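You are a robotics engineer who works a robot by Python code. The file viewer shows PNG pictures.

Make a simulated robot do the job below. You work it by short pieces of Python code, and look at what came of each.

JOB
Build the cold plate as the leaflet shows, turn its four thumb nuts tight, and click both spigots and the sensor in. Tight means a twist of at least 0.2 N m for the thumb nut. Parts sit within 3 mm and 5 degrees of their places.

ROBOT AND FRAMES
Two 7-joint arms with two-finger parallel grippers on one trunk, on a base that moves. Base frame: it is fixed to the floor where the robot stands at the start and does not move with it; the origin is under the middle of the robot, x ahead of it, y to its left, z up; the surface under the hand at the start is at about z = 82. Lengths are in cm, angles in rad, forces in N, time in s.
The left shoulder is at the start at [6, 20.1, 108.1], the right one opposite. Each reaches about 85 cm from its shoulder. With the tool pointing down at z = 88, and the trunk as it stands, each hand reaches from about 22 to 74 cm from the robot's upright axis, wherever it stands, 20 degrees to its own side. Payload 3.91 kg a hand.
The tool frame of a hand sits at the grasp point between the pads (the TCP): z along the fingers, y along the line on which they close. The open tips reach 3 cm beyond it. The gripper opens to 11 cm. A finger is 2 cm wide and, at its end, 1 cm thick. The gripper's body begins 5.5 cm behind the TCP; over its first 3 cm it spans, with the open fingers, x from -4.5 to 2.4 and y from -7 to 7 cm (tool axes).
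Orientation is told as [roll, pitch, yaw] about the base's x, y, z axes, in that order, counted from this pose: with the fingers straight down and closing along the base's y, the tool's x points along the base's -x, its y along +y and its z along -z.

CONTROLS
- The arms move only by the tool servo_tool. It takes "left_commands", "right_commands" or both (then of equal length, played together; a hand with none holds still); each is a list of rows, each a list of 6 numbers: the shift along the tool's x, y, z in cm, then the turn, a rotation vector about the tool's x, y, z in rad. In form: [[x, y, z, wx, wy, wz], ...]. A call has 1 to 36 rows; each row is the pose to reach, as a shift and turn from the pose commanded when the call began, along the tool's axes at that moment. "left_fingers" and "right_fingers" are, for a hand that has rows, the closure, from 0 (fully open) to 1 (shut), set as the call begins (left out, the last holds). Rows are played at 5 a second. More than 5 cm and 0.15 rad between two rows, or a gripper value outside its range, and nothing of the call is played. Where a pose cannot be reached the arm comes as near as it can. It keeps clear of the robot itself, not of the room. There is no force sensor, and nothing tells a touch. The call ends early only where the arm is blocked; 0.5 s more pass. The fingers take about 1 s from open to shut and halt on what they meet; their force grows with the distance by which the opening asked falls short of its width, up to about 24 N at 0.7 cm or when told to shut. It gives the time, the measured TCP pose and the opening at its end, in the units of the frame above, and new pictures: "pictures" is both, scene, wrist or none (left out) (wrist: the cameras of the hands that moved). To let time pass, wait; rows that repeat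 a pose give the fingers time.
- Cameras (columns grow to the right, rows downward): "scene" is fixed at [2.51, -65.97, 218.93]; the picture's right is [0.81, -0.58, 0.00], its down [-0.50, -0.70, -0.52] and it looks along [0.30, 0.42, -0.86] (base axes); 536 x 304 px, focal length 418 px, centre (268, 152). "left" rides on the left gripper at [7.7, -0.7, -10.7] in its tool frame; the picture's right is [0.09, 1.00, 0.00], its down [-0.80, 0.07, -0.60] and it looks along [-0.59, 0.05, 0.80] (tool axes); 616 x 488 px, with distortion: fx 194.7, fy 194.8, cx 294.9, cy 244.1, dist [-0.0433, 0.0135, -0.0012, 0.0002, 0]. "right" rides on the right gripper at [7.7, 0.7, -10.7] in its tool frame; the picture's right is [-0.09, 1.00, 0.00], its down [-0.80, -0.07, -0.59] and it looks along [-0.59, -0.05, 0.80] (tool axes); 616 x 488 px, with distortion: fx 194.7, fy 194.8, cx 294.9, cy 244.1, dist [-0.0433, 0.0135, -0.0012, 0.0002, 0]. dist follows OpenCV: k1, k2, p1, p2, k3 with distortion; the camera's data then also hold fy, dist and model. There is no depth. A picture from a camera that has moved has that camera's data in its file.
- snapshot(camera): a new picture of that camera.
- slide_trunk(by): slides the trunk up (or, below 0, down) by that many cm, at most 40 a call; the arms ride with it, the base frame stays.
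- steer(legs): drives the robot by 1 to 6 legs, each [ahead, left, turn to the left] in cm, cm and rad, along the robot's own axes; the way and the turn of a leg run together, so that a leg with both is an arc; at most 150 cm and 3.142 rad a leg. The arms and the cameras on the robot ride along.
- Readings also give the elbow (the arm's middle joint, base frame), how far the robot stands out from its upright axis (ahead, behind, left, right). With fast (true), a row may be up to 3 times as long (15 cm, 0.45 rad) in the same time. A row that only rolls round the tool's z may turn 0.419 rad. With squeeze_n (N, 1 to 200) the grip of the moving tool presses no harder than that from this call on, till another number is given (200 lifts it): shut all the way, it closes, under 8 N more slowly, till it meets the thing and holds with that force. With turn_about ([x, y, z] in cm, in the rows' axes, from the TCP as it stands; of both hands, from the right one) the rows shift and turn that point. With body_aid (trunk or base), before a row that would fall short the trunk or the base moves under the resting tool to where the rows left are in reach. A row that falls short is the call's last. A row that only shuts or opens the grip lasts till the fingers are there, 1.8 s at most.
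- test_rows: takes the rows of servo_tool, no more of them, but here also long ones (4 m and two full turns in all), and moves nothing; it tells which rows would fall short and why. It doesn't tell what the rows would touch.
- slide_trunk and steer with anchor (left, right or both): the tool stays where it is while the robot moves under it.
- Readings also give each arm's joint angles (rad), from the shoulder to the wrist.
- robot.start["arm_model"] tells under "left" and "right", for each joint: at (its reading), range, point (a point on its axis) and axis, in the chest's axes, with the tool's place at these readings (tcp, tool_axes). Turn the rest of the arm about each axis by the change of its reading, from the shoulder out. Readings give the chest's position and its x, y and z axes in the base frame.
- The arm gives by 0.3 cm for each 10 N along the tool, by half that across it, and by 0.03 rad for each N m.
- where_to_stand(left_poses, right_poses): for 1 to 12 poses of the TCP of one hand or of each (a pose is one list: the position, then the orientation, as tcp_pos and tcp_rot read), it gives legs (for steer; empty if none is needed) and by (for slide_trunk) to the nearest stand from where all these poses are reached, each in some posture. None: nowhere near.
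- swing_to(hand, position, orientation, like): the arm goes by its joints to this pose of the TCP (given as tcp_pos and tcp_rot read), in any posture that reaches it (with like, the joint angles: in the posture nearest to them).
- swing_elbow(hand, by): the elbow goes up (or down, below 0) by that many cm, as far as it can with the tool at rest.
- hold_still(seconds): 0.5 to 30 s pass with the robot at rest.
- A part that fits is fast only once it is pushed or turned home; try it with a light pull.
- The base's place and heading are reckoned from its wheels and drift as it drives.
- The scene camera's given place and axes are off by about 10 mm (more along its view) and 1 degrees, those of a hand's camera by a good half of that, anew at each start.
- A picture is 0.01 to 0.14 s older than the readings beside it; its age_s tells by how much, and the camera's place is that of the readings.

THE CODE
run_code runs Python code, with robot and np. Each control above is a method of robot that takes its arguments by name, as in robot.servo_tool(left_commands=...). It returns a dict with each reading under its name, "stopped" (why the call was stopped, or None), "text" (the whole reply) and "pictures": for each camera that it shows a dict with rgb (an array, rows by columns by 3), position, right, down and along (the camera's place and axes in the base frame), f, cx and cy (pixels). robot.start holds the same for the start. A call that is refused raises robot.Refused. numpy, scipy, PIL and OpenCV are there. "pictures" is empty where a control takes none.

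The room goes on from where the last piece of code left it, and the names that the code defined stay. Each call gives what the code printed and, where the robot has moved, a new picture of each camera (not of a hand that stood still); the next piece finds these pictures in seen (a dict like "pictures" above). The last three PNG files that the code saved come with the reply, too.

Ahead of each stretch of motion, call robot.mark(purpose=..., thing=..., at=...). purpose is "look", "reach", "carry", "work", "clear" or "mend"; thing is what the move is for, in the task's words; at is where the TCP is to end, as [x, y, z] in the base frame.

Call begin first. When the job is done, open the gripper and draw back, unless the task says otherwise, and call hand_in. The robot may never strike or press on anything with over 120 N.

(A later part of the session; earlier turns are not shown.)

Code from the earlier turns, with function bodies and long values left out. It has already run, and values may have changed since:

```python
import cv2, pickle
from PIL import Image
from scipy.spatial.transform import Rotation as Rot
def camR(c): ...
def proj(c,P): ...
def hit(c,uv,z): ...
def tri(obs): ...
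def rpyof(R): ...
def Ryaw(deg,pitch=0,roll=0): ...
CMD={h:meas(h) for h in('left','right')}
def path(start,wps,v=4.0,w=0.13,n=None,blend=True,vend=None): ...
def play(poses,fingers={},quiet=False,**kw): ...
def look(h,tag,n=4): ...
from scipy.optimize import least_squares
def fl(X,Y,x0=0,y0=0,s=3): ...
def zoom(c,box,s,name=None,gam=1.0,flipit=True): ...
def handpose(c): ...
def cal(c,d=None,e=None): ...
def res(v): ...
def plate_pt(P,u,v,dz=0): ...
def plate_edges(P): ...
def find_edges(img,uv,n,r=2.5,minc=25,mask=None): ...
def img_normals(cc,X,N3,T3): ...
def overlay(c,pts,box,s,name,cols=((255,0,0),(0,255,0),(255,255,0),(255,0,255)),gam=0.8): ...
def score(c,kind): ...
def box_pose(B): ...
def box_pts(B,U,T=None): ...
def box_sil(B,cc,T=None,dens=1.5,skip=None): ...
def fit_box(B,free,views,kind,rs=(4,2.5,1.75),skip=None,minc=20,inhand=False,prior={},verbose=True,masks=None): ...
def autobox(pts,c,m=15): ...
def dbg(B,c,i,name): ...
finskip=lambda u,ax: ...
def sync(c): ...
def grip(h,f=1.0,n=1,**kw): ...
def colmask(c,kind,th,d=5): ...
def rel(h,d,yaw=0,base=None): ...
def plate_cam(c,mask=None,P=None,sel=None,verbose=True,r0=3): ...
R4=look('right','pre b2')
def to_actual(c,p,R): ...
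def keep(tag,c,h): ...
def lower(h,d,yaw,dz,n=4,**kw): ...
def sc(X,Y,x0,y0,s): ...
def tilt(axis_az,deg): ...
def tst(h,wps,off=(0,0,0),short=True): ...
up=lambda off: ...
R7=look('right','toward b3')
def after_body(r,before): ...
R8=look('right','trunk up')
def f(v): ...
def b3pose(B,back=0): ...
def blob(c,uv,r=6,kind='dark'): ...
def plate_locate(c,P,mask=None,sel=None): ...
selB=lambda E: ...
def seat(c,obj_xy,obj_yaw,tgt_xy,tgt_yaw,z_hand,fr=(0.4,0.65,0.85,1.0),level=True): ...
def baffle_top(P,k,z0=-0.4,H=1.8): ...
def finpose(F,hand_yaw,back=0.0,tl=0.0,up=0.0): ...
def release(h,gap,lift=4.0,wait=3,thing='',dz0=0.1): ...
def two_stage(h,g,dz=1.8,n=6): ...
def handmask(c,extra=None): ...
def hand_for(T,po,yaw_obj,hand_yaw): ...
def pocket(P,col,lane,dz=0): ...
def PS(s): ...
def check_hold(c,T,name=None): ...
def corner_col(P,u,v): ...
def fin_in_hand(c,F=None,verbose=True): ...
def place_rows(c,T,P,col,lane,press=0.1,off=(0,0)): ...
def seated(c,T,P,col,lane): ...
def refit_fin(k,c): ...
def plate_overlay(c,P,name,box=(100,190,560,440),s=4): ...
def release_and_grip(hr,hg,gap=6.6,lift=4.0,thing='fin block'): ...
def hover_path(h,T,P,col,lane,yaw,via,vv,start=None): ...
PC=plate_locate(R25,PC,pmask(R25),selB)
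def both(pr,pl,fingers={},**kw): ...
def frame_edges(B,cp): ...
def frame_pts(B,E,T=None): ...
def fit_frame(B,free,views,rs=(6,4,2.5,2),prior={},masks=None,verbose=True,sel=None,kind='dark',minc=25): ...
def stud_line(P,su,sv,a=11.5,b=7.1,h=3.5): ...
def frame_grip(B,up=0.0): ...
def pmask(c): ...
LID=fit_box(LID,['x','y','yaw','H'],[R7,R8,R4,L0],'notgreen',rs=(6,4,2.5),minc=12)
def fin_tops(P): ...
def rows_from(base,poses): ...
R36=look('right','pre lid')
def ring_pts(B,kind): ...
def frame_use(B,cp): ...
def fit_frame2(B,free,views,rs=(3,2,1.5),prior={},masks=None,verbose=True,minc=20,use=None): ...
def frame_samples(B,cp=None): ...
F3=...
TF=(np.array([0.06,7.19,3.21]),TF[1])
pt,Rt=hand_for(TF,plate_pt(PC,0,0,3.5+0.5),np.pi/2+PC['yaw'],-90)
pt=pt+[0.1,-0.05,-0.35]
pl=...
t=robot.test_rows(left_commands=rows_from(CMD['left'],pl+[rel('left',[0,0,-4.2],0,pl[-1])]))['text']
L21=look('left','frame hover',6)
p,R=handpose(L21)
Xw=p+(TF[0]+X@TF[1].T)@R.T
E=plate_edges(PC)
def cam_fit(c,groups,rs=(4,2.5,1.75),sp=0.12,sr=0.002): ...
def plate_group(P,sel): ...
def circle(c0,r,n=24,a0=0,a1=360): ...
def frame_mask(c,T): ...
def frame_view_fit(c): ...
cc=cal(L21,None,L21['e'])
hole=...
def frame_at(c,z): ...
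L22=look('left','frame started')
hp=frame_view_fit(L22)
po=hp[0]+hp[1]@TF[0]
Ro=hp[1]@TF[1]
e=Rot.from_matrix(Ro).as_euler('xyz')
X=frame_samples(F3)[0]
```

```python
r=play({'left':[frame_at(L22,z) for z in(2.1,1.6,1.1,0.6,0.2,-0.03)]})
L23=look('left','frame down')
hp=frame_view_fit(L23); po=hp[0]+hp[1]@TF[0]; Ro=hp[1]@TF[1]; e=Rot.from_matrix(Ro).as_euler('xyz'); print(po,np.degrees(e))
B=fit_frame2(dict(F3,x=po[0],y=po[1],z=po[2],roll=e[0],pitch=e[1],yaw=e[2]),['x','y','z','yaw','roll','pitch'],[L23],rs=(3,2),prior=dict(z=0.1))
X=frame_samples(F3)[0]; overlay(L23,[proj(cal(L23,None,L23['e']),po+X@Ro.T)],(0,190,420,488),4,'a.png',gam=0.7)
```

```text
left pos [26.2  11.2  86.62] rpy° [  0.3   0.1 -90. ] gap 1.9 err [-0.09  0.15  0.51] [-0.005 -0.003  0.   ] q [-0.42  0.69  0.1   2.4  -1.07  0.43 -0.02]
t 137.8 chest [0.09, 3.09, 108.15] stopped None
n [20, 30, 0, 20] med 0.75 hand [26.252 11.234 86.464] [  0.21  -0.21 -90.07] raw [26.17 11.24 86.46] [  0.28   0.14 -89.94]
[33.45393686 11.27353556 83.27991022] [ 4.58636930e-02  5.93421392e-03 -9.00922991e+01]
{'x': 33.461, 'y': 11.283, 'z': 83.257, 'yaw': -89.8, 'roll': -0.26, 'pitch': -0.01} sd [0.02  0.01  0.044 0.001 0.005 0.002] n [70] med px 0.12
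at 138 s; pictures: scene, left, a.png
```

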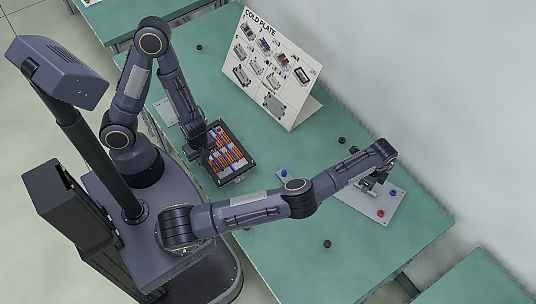

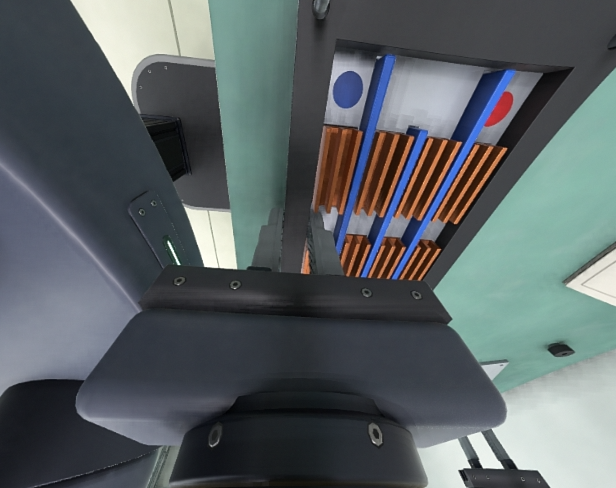

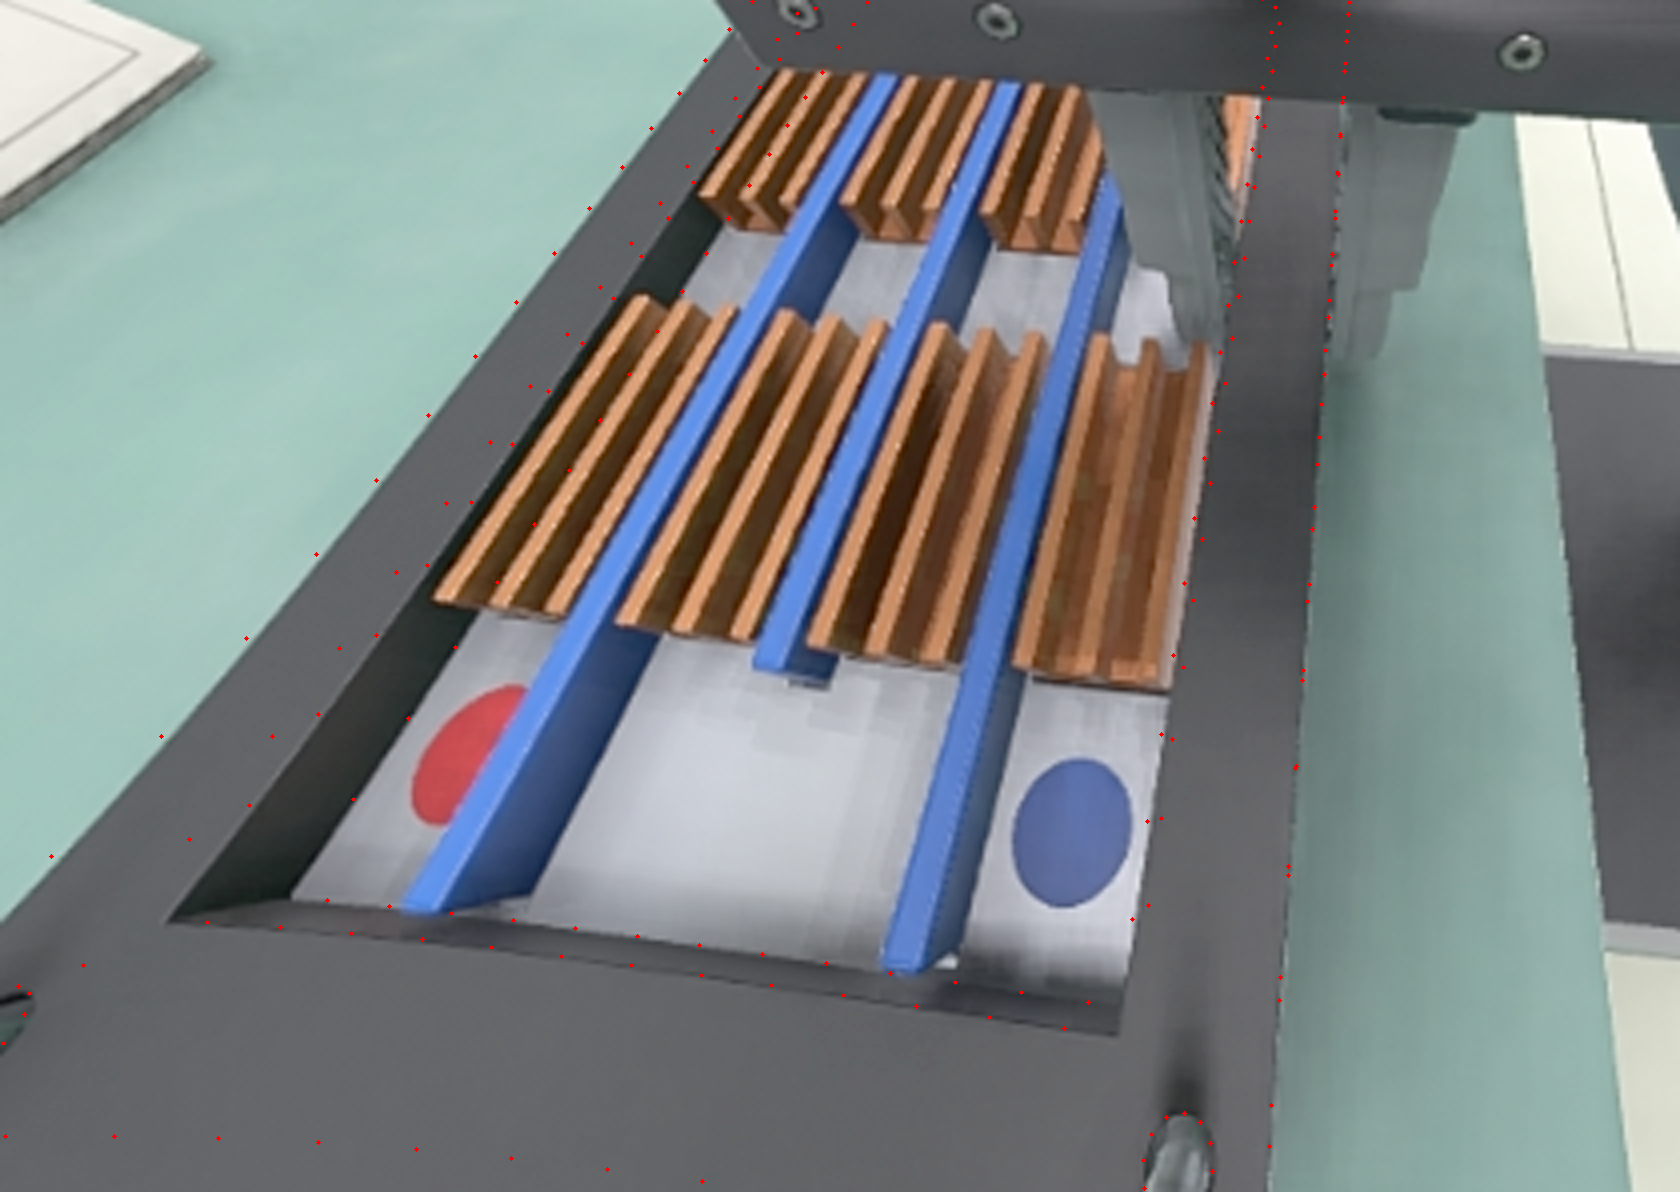

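```python
import inspect
def nd(B): return {k:(round(float(v),3) if np.isscalar(v) else v) for k,v in B.items() if k!='_dbg'}
print(nd(LID))
zoom(R36,(0,0,616,488),2,'a.png',0.8)
```

```text
{'x': 67.586, 'y': -31.593, 'z': 81.799, 'yaw': 1.927, 'L': 25.03, 'W': 16.2, 'H': 0.6}
at 138 s; pictures: a.png
```

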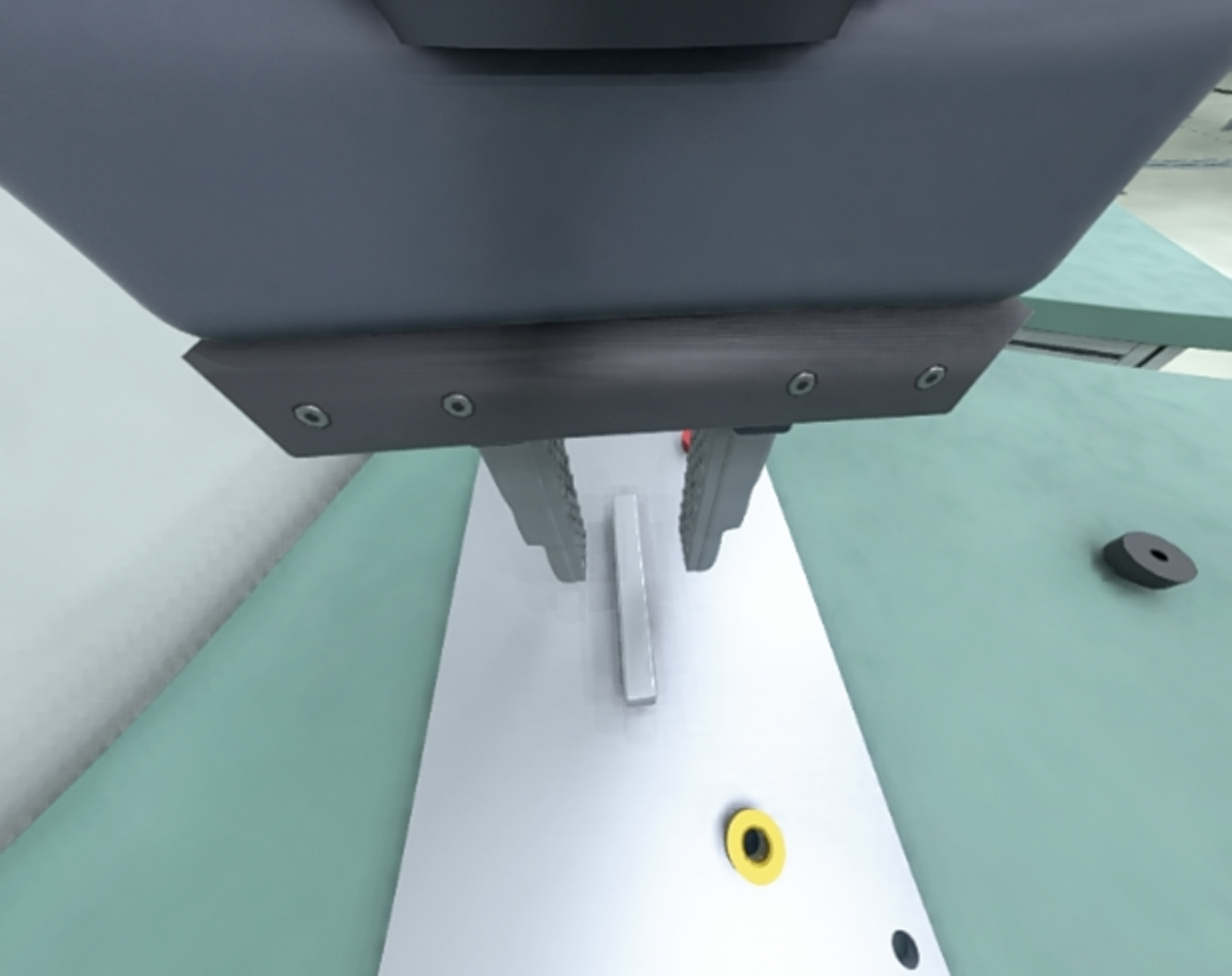

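```python
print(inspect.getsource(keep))
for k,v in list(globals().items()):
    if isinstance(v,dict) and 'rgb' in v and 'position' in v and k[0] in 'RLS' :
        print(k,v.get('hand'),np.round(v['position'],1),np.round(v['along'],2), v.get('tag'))
zoom(R36,(270,200,400,370),7,'a.png',1.5)
```

```text
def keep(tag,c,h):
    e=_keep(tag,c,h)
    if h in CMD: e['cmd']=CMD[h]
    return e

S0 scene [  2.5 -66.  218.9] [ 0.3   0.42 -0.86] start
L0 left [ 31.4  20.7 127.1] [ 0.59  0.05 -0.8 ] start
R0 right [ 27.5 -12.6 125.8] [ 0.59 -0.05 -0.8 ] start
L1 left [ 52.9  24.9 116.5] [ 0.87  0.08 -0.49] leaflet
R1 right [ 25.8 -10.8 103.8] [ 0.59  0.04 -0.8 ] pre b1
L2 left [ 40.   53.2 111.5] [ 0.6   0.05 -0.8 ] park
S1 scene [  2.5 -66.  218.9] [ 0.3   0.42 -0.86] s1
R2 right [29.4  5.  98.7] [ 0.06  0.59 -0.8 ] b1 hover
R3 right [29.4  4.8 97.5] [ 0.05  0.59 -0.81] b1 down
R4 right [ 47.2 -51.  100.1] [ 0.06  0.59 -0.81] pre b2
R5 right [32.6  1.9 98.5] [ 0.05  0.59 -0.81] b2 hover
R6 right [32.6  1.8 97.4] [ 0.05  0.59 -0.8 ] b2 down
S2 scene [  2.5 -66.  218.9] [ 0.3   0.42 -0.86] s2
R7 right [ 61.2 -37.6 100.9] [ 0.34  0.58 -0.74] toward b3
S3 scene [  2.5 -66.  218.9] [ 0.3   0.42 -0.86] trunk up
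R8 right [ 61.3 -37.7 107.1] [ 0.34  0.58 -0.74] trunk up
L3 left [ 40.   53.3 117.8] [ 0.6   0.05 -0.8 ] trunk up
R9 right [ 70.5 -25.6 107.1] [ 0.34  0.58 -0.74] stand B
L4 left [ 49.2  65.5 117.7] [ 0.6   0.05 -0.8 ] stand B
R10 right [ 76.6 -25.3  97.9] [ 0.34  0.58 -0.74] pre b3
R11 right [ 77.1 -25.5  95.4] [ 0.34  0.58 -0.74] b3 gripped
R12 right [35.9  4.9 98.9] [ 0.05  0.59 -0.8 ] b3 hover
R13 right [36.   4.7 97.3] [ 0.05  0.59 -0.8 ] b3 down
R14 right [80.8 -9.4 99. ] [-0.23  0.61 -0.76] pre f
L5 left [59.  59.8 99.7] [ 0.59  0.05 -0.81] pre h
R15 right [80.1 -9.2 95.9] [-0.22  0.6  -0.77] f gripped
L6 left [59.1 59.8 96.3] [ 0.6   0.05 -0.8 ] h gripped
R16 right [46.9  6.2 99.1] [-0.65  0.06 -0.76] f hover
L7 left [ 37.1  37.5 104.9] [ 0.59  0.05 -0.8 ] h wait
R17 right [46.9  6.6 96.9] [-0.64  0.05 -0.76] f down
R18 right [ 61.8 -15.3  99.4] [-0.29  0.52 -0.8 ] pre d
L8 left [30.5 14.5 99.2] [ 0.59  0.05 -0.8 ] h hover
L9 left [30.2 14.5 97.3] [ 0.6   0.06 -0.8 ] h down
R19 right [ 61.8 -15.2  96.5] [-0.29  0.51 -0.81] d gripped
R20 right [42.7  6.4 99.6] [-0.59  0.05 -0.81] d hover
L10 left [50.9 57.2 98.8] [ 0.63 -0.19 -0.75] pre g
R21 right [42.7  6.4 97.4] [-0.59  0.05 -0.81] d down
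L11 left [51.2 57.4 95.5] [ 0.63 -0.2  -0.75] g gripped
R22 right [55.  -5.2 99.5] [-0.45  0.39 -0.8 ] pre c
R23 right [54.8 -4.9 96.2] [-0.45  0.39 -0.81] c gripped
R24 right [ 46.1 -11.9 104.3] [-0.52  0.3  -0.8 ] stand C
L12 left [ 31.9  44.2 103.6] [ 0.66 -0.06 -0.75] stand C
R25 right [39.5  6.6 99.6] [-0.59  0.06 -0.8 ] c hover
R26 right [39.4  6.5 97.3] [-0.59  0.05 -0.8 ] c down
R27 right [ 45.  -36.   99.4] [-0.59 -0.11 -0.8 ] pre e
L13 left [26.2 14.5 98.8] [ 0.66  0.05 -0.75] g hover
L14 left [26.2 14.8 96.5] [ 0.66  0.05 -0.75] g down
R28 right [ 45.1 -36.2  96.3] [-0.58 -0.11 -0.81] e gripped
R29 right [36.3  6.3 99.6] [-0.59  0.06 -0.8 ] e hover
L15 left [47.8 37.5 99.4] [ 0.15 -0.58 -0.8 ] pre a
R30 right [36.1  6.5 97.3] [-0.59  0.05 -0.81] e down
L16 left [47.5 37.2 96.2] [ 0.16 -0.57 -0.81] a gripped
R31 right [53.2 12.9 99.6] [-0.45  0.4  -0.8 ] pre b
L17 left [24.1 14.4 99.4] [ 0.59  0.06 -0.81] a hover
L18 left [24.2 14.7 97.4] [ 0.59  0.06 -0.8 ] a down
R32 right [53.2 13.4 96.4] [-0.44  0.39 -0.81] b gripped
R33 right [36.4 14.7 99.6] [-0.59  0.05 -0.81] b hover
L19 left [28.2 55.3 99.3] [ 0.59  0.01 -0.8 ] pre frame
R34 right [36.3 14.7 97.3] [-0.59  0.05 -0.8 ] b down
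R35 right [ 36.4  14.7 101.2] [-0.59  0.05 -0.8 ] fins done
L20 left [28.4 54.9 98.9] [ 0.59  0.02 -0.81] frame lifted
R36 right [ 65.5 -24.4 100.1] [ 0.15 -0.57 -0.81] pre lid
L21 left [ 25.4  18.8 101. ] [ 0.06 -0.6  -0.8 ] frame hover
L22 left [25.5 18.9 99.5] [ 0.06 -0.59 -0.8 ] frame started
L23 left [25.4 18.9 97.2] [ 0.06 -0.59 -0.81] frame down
at 138 s; pictures: a.png
```

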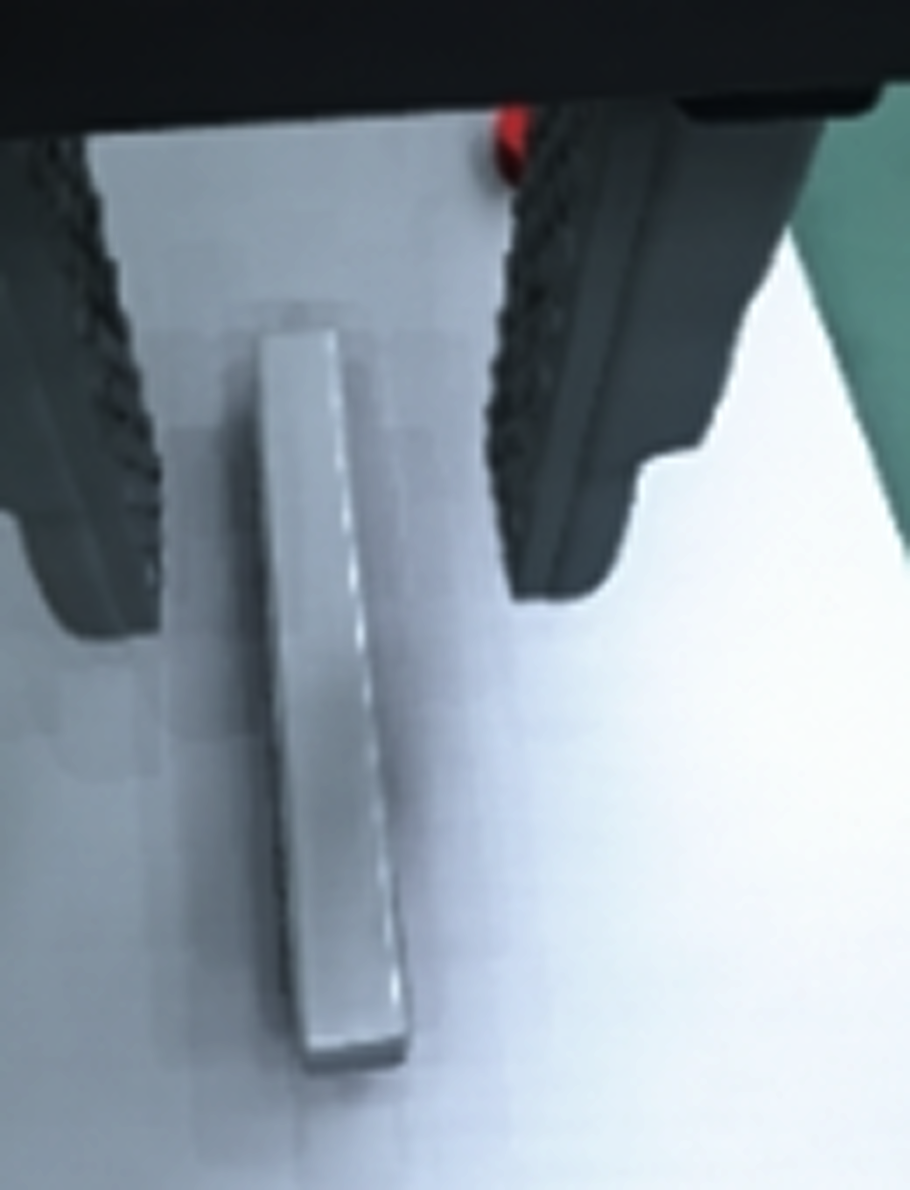

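```python
def crop_at(c,P,half=60,s=4,gam=1.2):
    cc=cal(c,None,c.get('e')); u=proj(cc,np.array(P,float)); x,y=615-u[0],487-u[1]
    x0=int(np.clip(x-half,0,616-2*half)); y0=int(np.clip(y-half,0,488-2*half))
    return zoom(c,(x0,y0,x0+2*half,y0+2*half),s,None,gam),(x0,y0),(round(x),round(y))
ims=[]
for n in ['R4','R7','R8','R9','R10','R11','R18','R19','R27']:
    im,o,xy=crop_at(globals()[n],[67.6,-31.6,83],50,4); im=im.copy(); cv2.putText(im,n,(5,20),0,0.7,(255,0,0),2); ims.append(im); print(n,o,xy)
Image.fromarray(np.vstack([np.hstack(ims[i:i+3]) for i in(0,3,6)])).save('a.png')
```

```text
R4 (404, 144) (455, 194)
R7 (258, 267) (309, 317)
R8 (242, 282) (293, 333)
R9 (103, 388) (154, 552)
R10 (0, 388) (-13207, 14216)
R11 (0, 388) (-2102092, 1883859)
R18 (0, 388) (-288164, 2240105)
R19 (516, 0) (10615, -419250231)
R27 (516, 0) (10615, -1861306)
at 138 s; pictures: a.png
```

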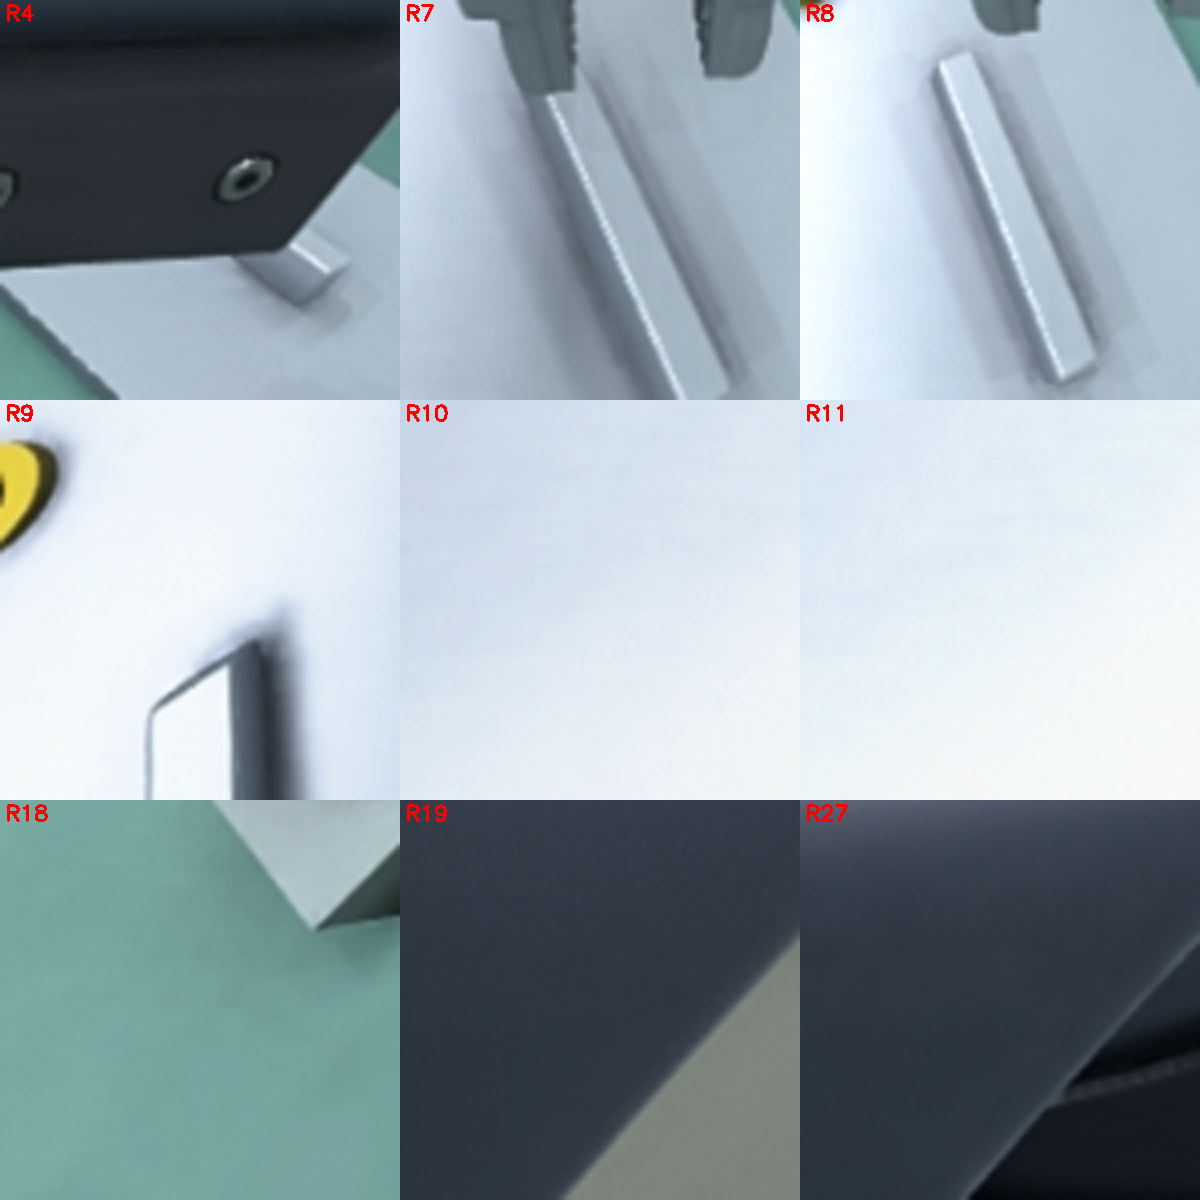

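```python
c4=cal(R4,None,R4.get('e')); c8=cal(R8); c7=cal(R7); c36=cal(R36)
b=hit(c4,fl(301,304,404,144,4),82.4); print('bottom corner',b)
for z in(83,83.4,83.6,83.8,84,84.4): print(z,hit(c4,fl(331,272,404,144,4),z))
print(tri([(c4,fl(331,272,404,144,4)),(c8,fl(1062-800,378,242,282,4))]))
print(tri([(c4,fl(349,262,404,144,4)),(c8,fl(1096-800,357,242,282,4))]))
zoom(R4,(330,170,616,330),5,'a.png',1.0)
zoom(R8,(170,200,470,488),4,'b.png',1.2)
```

```text
bottom corner [ 68.80639124 -35.81851412  82.4       ]
83 [ 69.84605839 -35.12816933  83.        ]
83.4 [ 69.30583345 -35.49115797  83.4       ]
83.6 [ 69.03572098 -35.67265229  83.6       ]
83.8 [ 68.76560851 -35.85414661  83.8       ]
84 [ 68.49549604 -36.03564093  84.        ]
84.4 [ 67.9552711  -36.39862956  84.4       ]
(array([ 68.63535836, -35.96560058,  83.90918664]), [array([-0.2, -0.1]), array([0.1, 0.2])])
(array([ 69.58727293, -35.57379915,  83.83686297]), [array([-0.6, -0.2]), array([0.4, 0.4])])
at 138 s; pictures: a.png, b.png
```

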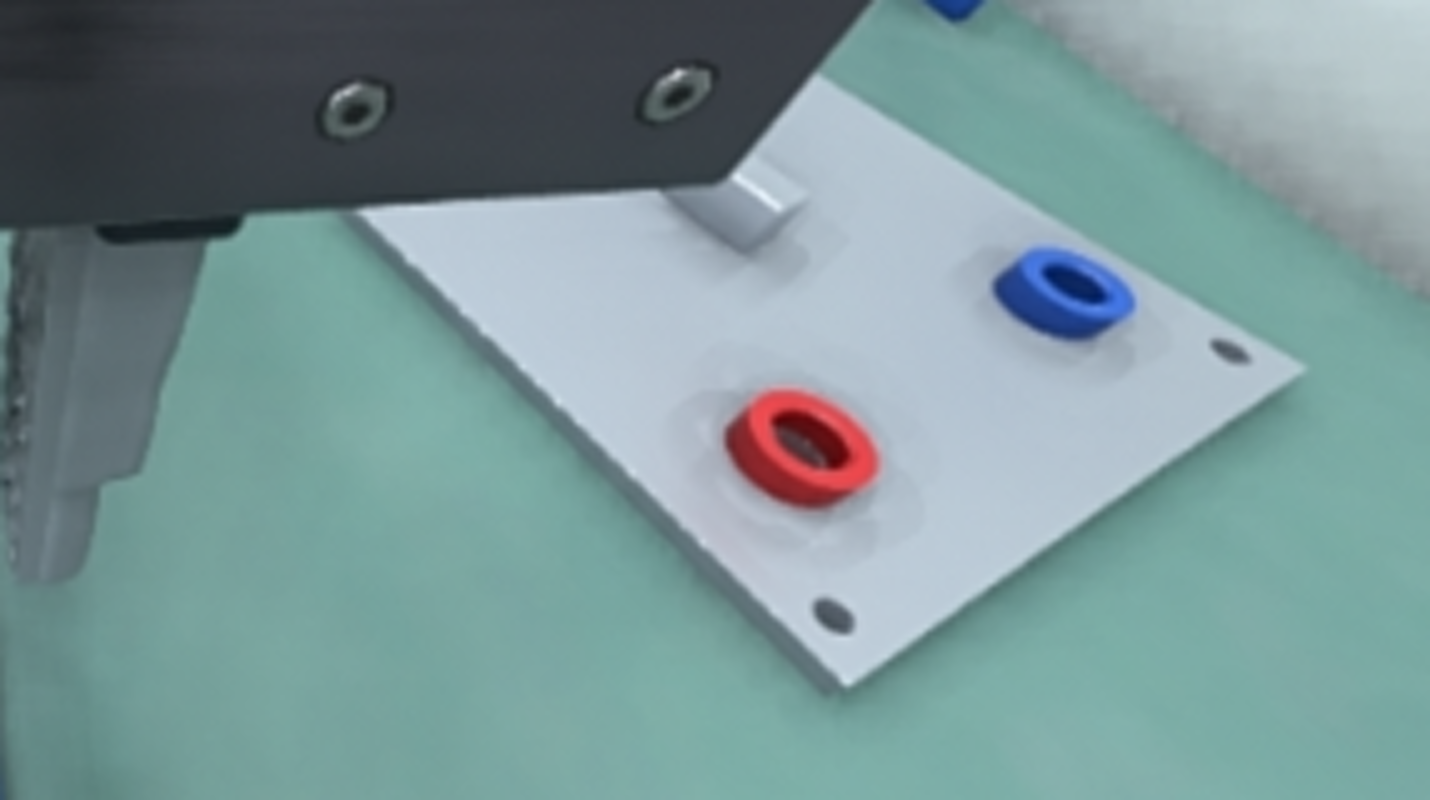

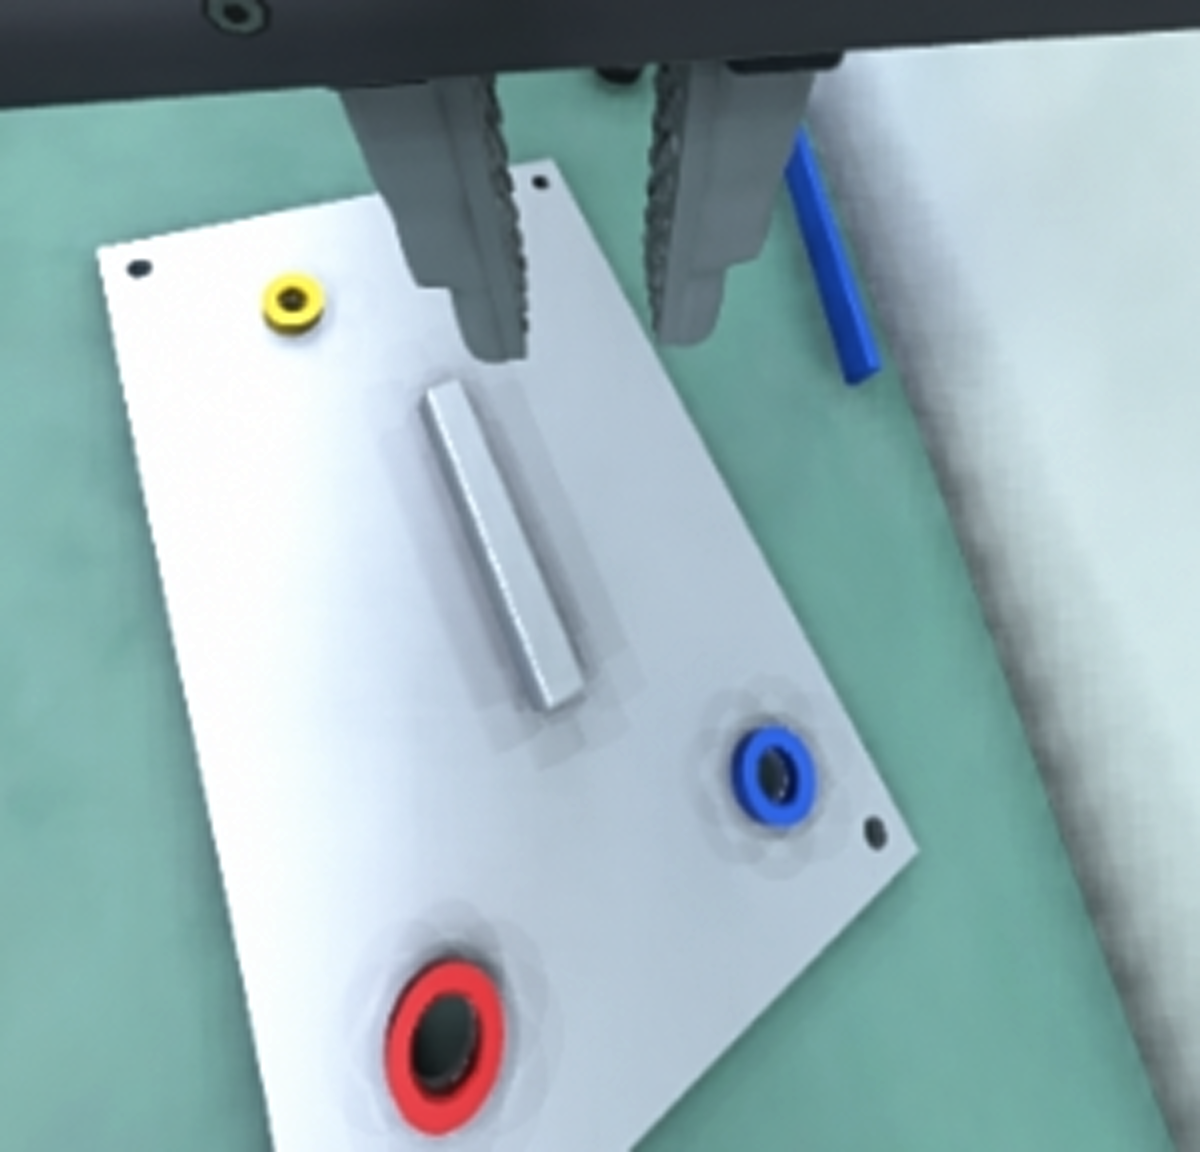

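```python
LM=dict(x=67.59,y=-31.59,z=82.4,yaw=np.radians(-69.6),roll=0,pitch=0,L=25.03,W=16.2,hu=11.5,hv=7.1,hr=0.39,
        ru=8.8,rv=4.85,bu=8.8,bv=-4.85,yu=-8.7,yv=3.4,ro=1.35,ri=0.8,yo=1.05,yi=0.5,ph=0.7,yh=0.7)
def lid_pose(B):
    # own x = u (toward the red/blue end), own y = -v ; origin: middle of the top face
    return np.array([B['x'],B['y'],B['z']]),Rot.from_euler('xyz',[B['roll'],B['pitch'],B['yaw']]).as_matrix()
def lid_local(B):
    G=[]; L,W=B['L']/2,B['W']/2
    a=np.linspace(-.96,.96,30); b=np.linspace(-.94,.94,20); X=[];N=[]
    for s in(-1,1):
        X+=[[t*L,s*W,0] for t in a]; N+=[[0,-s,0]]*len(a); X+=[[s*L,t*W,0] for t in b]; N+=[[-s,0,0]]*len(b)
    G.append(('out',np.array(X),np.array(N,float)))
    for su in(-1,1):
        for sv in(-1,1):
            X,N,_=circle([su*B['hu'],sv*B['hv'],0],B['hr'],12); G.append(('hole',X,N))
    for k,ro,ri,h in(('r','ro','ri','ph'),('b','ro','ri','ph'),('y','yo','yi','yh')):
        c0=[B[k+'u'],-B[k+'v'],B[h]]
        X,N,_=circle(c0,B[ri],16); G.append((k+'i',X,N))
        X,N,_=circle(c0,B[ro],24); G.append((k+'o',X,-N))
    return G
def lid_world(B,T=None):
    p,R=lid_pose(B)
    if T is not None: p,R=T[0]+T[1]@p,T[1]@R
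    return [(k,p+X@R.T,N@R.T,np.cross([0,0,1],N)@R.T) for k,X,N in lid_local(B)]
def lid_img(c,k,far=None):
    a=c['rgb'].astype(float)
    if k=='out': return a[...,0]
    if k=='hole': return a.mean(2)
    if k[1]=='i' or not far: return a[...,2] if k[0]=='b' else a[...,0]
    return {'r':a[...,0]-a[...,1],'b':a[...,2]-a[...,0],'y':a[...,0]-a[...,2]}[k[0]]
def fit_lid(B,free,views,rs=(4,2.5,1.75),prior={},masks=None,inhand=False,verbose=True,minc=25,bias=0.1,kinds=None):
    B=dict(B);B0=dict(B); ccs=[cal(c,None,c.get('e')) for c in views]; Ts=[(c.get('hp') or handpose(c)) if inhand else None for c in views]
    for r in rs:
        ms=[]
        for j,(c,cc,T) in enumerate(zip(views,ccs,Ts)):
            m=handmask(c)
            if masks: m=m&masks[j]
            for gi,(k,X,N,Tn) in enumerate(lid_world(B,T)):
                if kinds and k not in kinds: continue
                uv,n=img_normals(cc,X,N,Tn); rr=r if k=='out' else min(r,2.5)
                if k[1:]=='o':
                    far=((cc['position']-X)*N).sum(1)>0
                    M1,ok1=find_edges(lid_img(c,k,True),uv,n,rr,minc,m); M2,ok2=find_edges(lid_img(c,k,False),uv,n,rr,minc,m)
                    M=np.where(far[:,None],M1,M2); ok=np.where(far,ok1,ok2)
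                else: M,ok=find_edges(lid_img(c,k),uv,n,rr,minc,m)
                if ok.any(): ms.append((j,gi,np.where(ok)[0],M[ok],n[ok]))
        def f(x):
            b=dict(B,**dict(zip(free,x))); Ws=[lid_world(b,T) for T in Ts]
            return np.concatenate([(((proj(ccs[j],Ws[j][gi][1][i])-M)*n).sum(1)-bias)/0.3 for j,gi,i,M,n in ms]+[[(b[k]-B0[k])/prior.get(k,2.0) for k in free]])
        s=least_squares(f,[B[k] for k in free],loss='cauchy',f_scale=max(1,r-1)); B.update(zip(free,map(float,s.x)))
    sd=np.sqrt(np.diag(np.linalg.inv(s.jac.T@s.jac)))
    if verbose: print({k:(round(float(np.degrees(B[k])),2) if k in('yaw','roll','pitch') else round(B[k],3)) for k in free},'sd',np.round(sd,3),'n',sum(len(m[2]) for m in ms),'med px %.2f'%(0.3*np.median(abs(s.fun))))
    Ws=[lid_world(B,T) for T in Ts]
    B['_dbg']=[(np.concatenate([proj(ccs[j],Ws[j][gi][1][i]) for jj,gi,i,M,n in ms if jj==j]),np.concatenate([M for jj,gi,i,M,n in ms if jj==j])) for j in range(len(views))]
    return B
for nm,uv in(('red',(445,1045)),('blue',(777,775)),('yel',(293,300))):
    p=hit(c8,fl(*uv,170,200,4),83.1); P0,R0_=lid_pose(LM); q=R0_.T@(p-P0); print(nm,np.round([q[0],-q[1]],2))
A=fit_lid(LM,['x','y','yaw'],[R8],kinds=['out','hole'])
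A=fit_lid(A,['ru','rv','bu','bv','yu','yv'],[R8],rs=(3,3,3))
A=fit_lid(A,['x','y','z','yaw','hu','hv','hr','ru','rv','bu','bv','yu','yv','ro','ri','yo','yi','ph','yh'],[R8,R7,R4],rs=(3,2,1.75))
dbg(A,R8,0,'a.png'); dbg(A,R7,1,'b.png')
```

```text
red [8.9 4.9]
blue [ 8.88 -4.77]
yel [-8.78  3.26]
{'x': 67.54, 'y': -31.692, 'yaw': -69.5} sd [0.007 0.007 0.001] n 106 med px 0.29
{'ru': 8.867, 'rv': 4.92, 'bu': 8.734, 'bv': -4.646, 'yu': -8.888, 'yv': 3.311} sd [0.017 0.014 0.026 0.018 0.025 0.016] n 181 med px 0.42
{'x': 67.488, 'y': -31.644, 'z': 82.486, 'yaw': -69.75, 'hu': 11.507, 'hv': 7.151, 'hr': 0.346, 'ru': 8.81, 'rv': 4.703, 'bu': 8.869, 'bv': -4.975, 'yu': -8.604, 'yv': 3.261, 'ro': 1.112, 'ri': 0.664, 'yo': 0.859, 'yi': 0.417, 'ph': 0.598, 'yh': 1.073} sd [0.005 0.005 0.009 0.001 0.009 0.011 0.006 0.012 0.012 0.01  0.015 0.064
 0.025 0.005 0.007 0.009 0.011 0.017 0.116] n 505 med px 0.26
at 138 s; pictures: a.png, b.png
```

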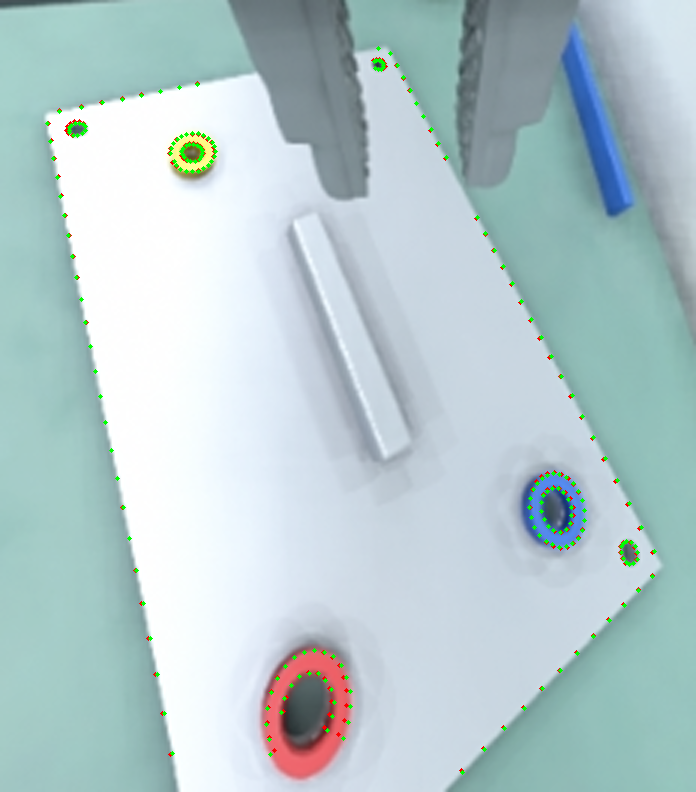

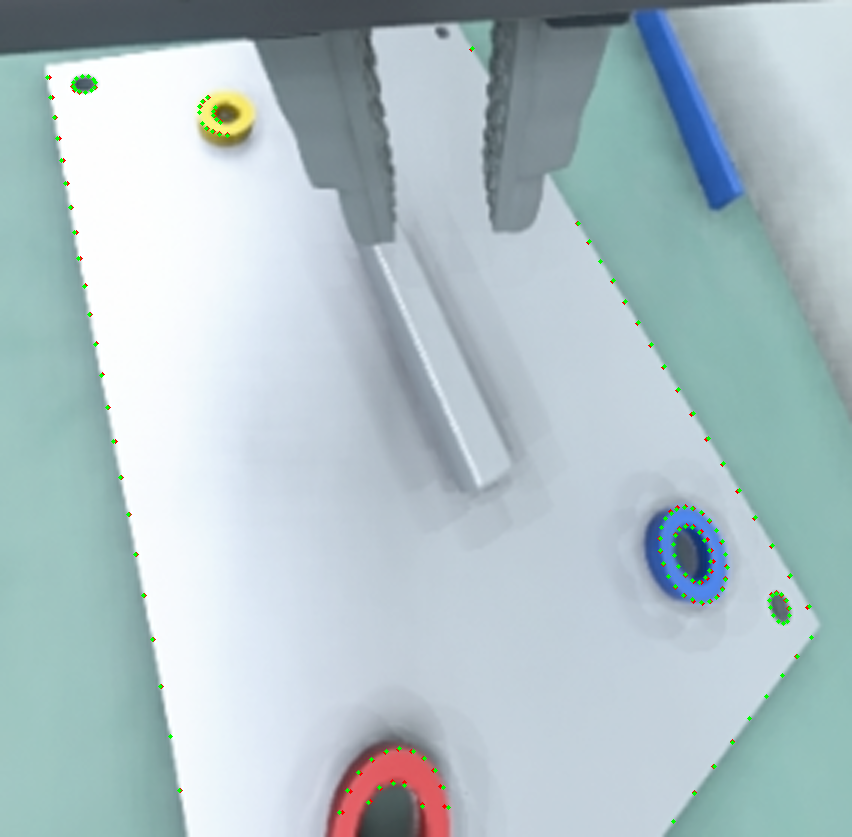

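```python
def lid_local(B):
    G=[]; L,W=B['L']/2,B['W']/2
    a=np.linspace(-.96,.96,30); b=np.linspace(-.94,.94,20); X=[];N=[]
    for s in(-1,1):
        X+=[[t*L,s*W,0] for t in a]; N+=[[0,-s,0]]*len(a); X+=[[s*L,t*W,0] for t in b]; N+=[[-s,0,0]]*len(b)
    G.append(('out',np.array(X),np.array(N,float)))
    for su in(-1,1):
        for sv in(-1,1):
            X,N,_=circle([su*B['hu'],sv*B['hv'],0],B['hr'],12); G.append(('hole',X,N))
    for k in 'rby':
        c0=[B[k+'u'],-B[k+'v'],B['ph']]
        X,N,_=circle(c0,B[k+'i'],16); G.append((k+'i',X,N))
        X,N,_=circle(c0,B[k+'o'],24); G.append((k+'o',X,-N))
    return G
A=dict(A,ru=8.85,rv=4.85,ro=1.3,ri=0.8,bu=8.85,bv=-4.9,bo=1.1,bi=0.65,yu=-8.8,yv=3.3,yo=0.9,yi=0.42,ph=0.6,hr=0.39)
fr=['x','y','z','yaw','hu','hv','hr','ru','rv','bu','bv','yu','yv','ro','ri','bo','bi','yo','yi','ph']
A=fit_lid(A,fr,[R8,R7,R4],rs=(2.5,2,1.75))
A8=fit_lid(A,[k for k in fr if k not in('ph',)],[R8],rs=(2,1.75))
A4=fit_lid(A,['x','y','z','yaw','roll','pitch','hr','ro','ri','bo','bi','ph'],[R4],rs=(2,1.75))
dbg(A,R8,0,'a.png'); dbg(A,R4,2,'b.png')
B36=fit_lid(A,['x','y','yaw'],[R36],rs=(6,4,2.5),kinds=['out','hole'])
B36=fit_lid(B36,['x','y','z','yaw'],[R36],rs=(2.5,2))
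dbg(B36,R36,0,'c.png'); print(handpose(R36)[0],R36['cmd'][0])
```

```text
{'x': 67.488, 'y': -31.644, 'z': 82.486, 'yaw': -69.75, 'hu': 11.507, 'hv': 7.151, 'hr': 0.346, 'ru': 8.865, 'rv': 4.758, 'bu': 8.845, 'bv': -4.915, 'yu': -8.812, 'yv': 3.186, 'ro': 1.203, 'ri': 0.742, 'bo': 1.093, 'bi': 0.642, 'yo': 0.866, 'yi': 0.42, 'ph': 0.676} sd [0.005 0.005 0.009 0.001 0.009 0.011 0.006 0.012 0.012 0.009 0.014 0.015
 0.014 0.008 0.007 0.006 0.008 0.01  0.013 0.017] n 514 med px 0.27
{'x': 67.524, 'y': -31.662, 'z': 82.509, 'yaw': -69.54, 'hu': 11.506, 'hv': 7.095, 'hr': 0.331, 'ru': 8.837, 'rv': 4.791, 'bu': 8.841, 'bv': -4.854, 'yu': -8.828, 'yv': 3.184, 'ro': 1.189, 'ri': 0.747, 'bo': 1.087, 'bi': 0.647, 'yo': 0.867, 'yi': 0.417} sd [0.005 0.006 0.012 0.001 0.016 0.014 0.011 0.011 0.01  0.011 0.014 0.015
 0.013 0.006 0.008 0.009 0.011 0.01  0.012] n 220 med px 0.09
{'x': 67.21, 'y': -31.673, 'z': 82.59, 'yaw': -69.63, 'roll': -0.5, 'pitch': -0.05, 'hr': 0.348, 'ro': 1.176, 'ri': 0.709, 'bo': 1.081, 'bi': 0.604, 'ph': 0.699} sd [0.059 0.019 0.054 0.001 0.002 0.002 0.012 0.011 0.012 0.016 0.02  0.012] n 150 med px 0.12
{'x': 67.666, 'y': -31.669, 'yaw': -69.67} sd [0.006 0.011 0.001] n 48 med px 0.18
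{'x': 67.654, 'y': -31.624, 'z': 82.45, 'yaw': -69.47} sd [0.006 0.008 0.009 0.001] n 88 med px 0.12
[ 67.53597071 -31.80703618  89.38740161] [ 67.83647643 -31.34327554  89.1       ]
at 138 s; pictures: a.png, b.png, c.png
```

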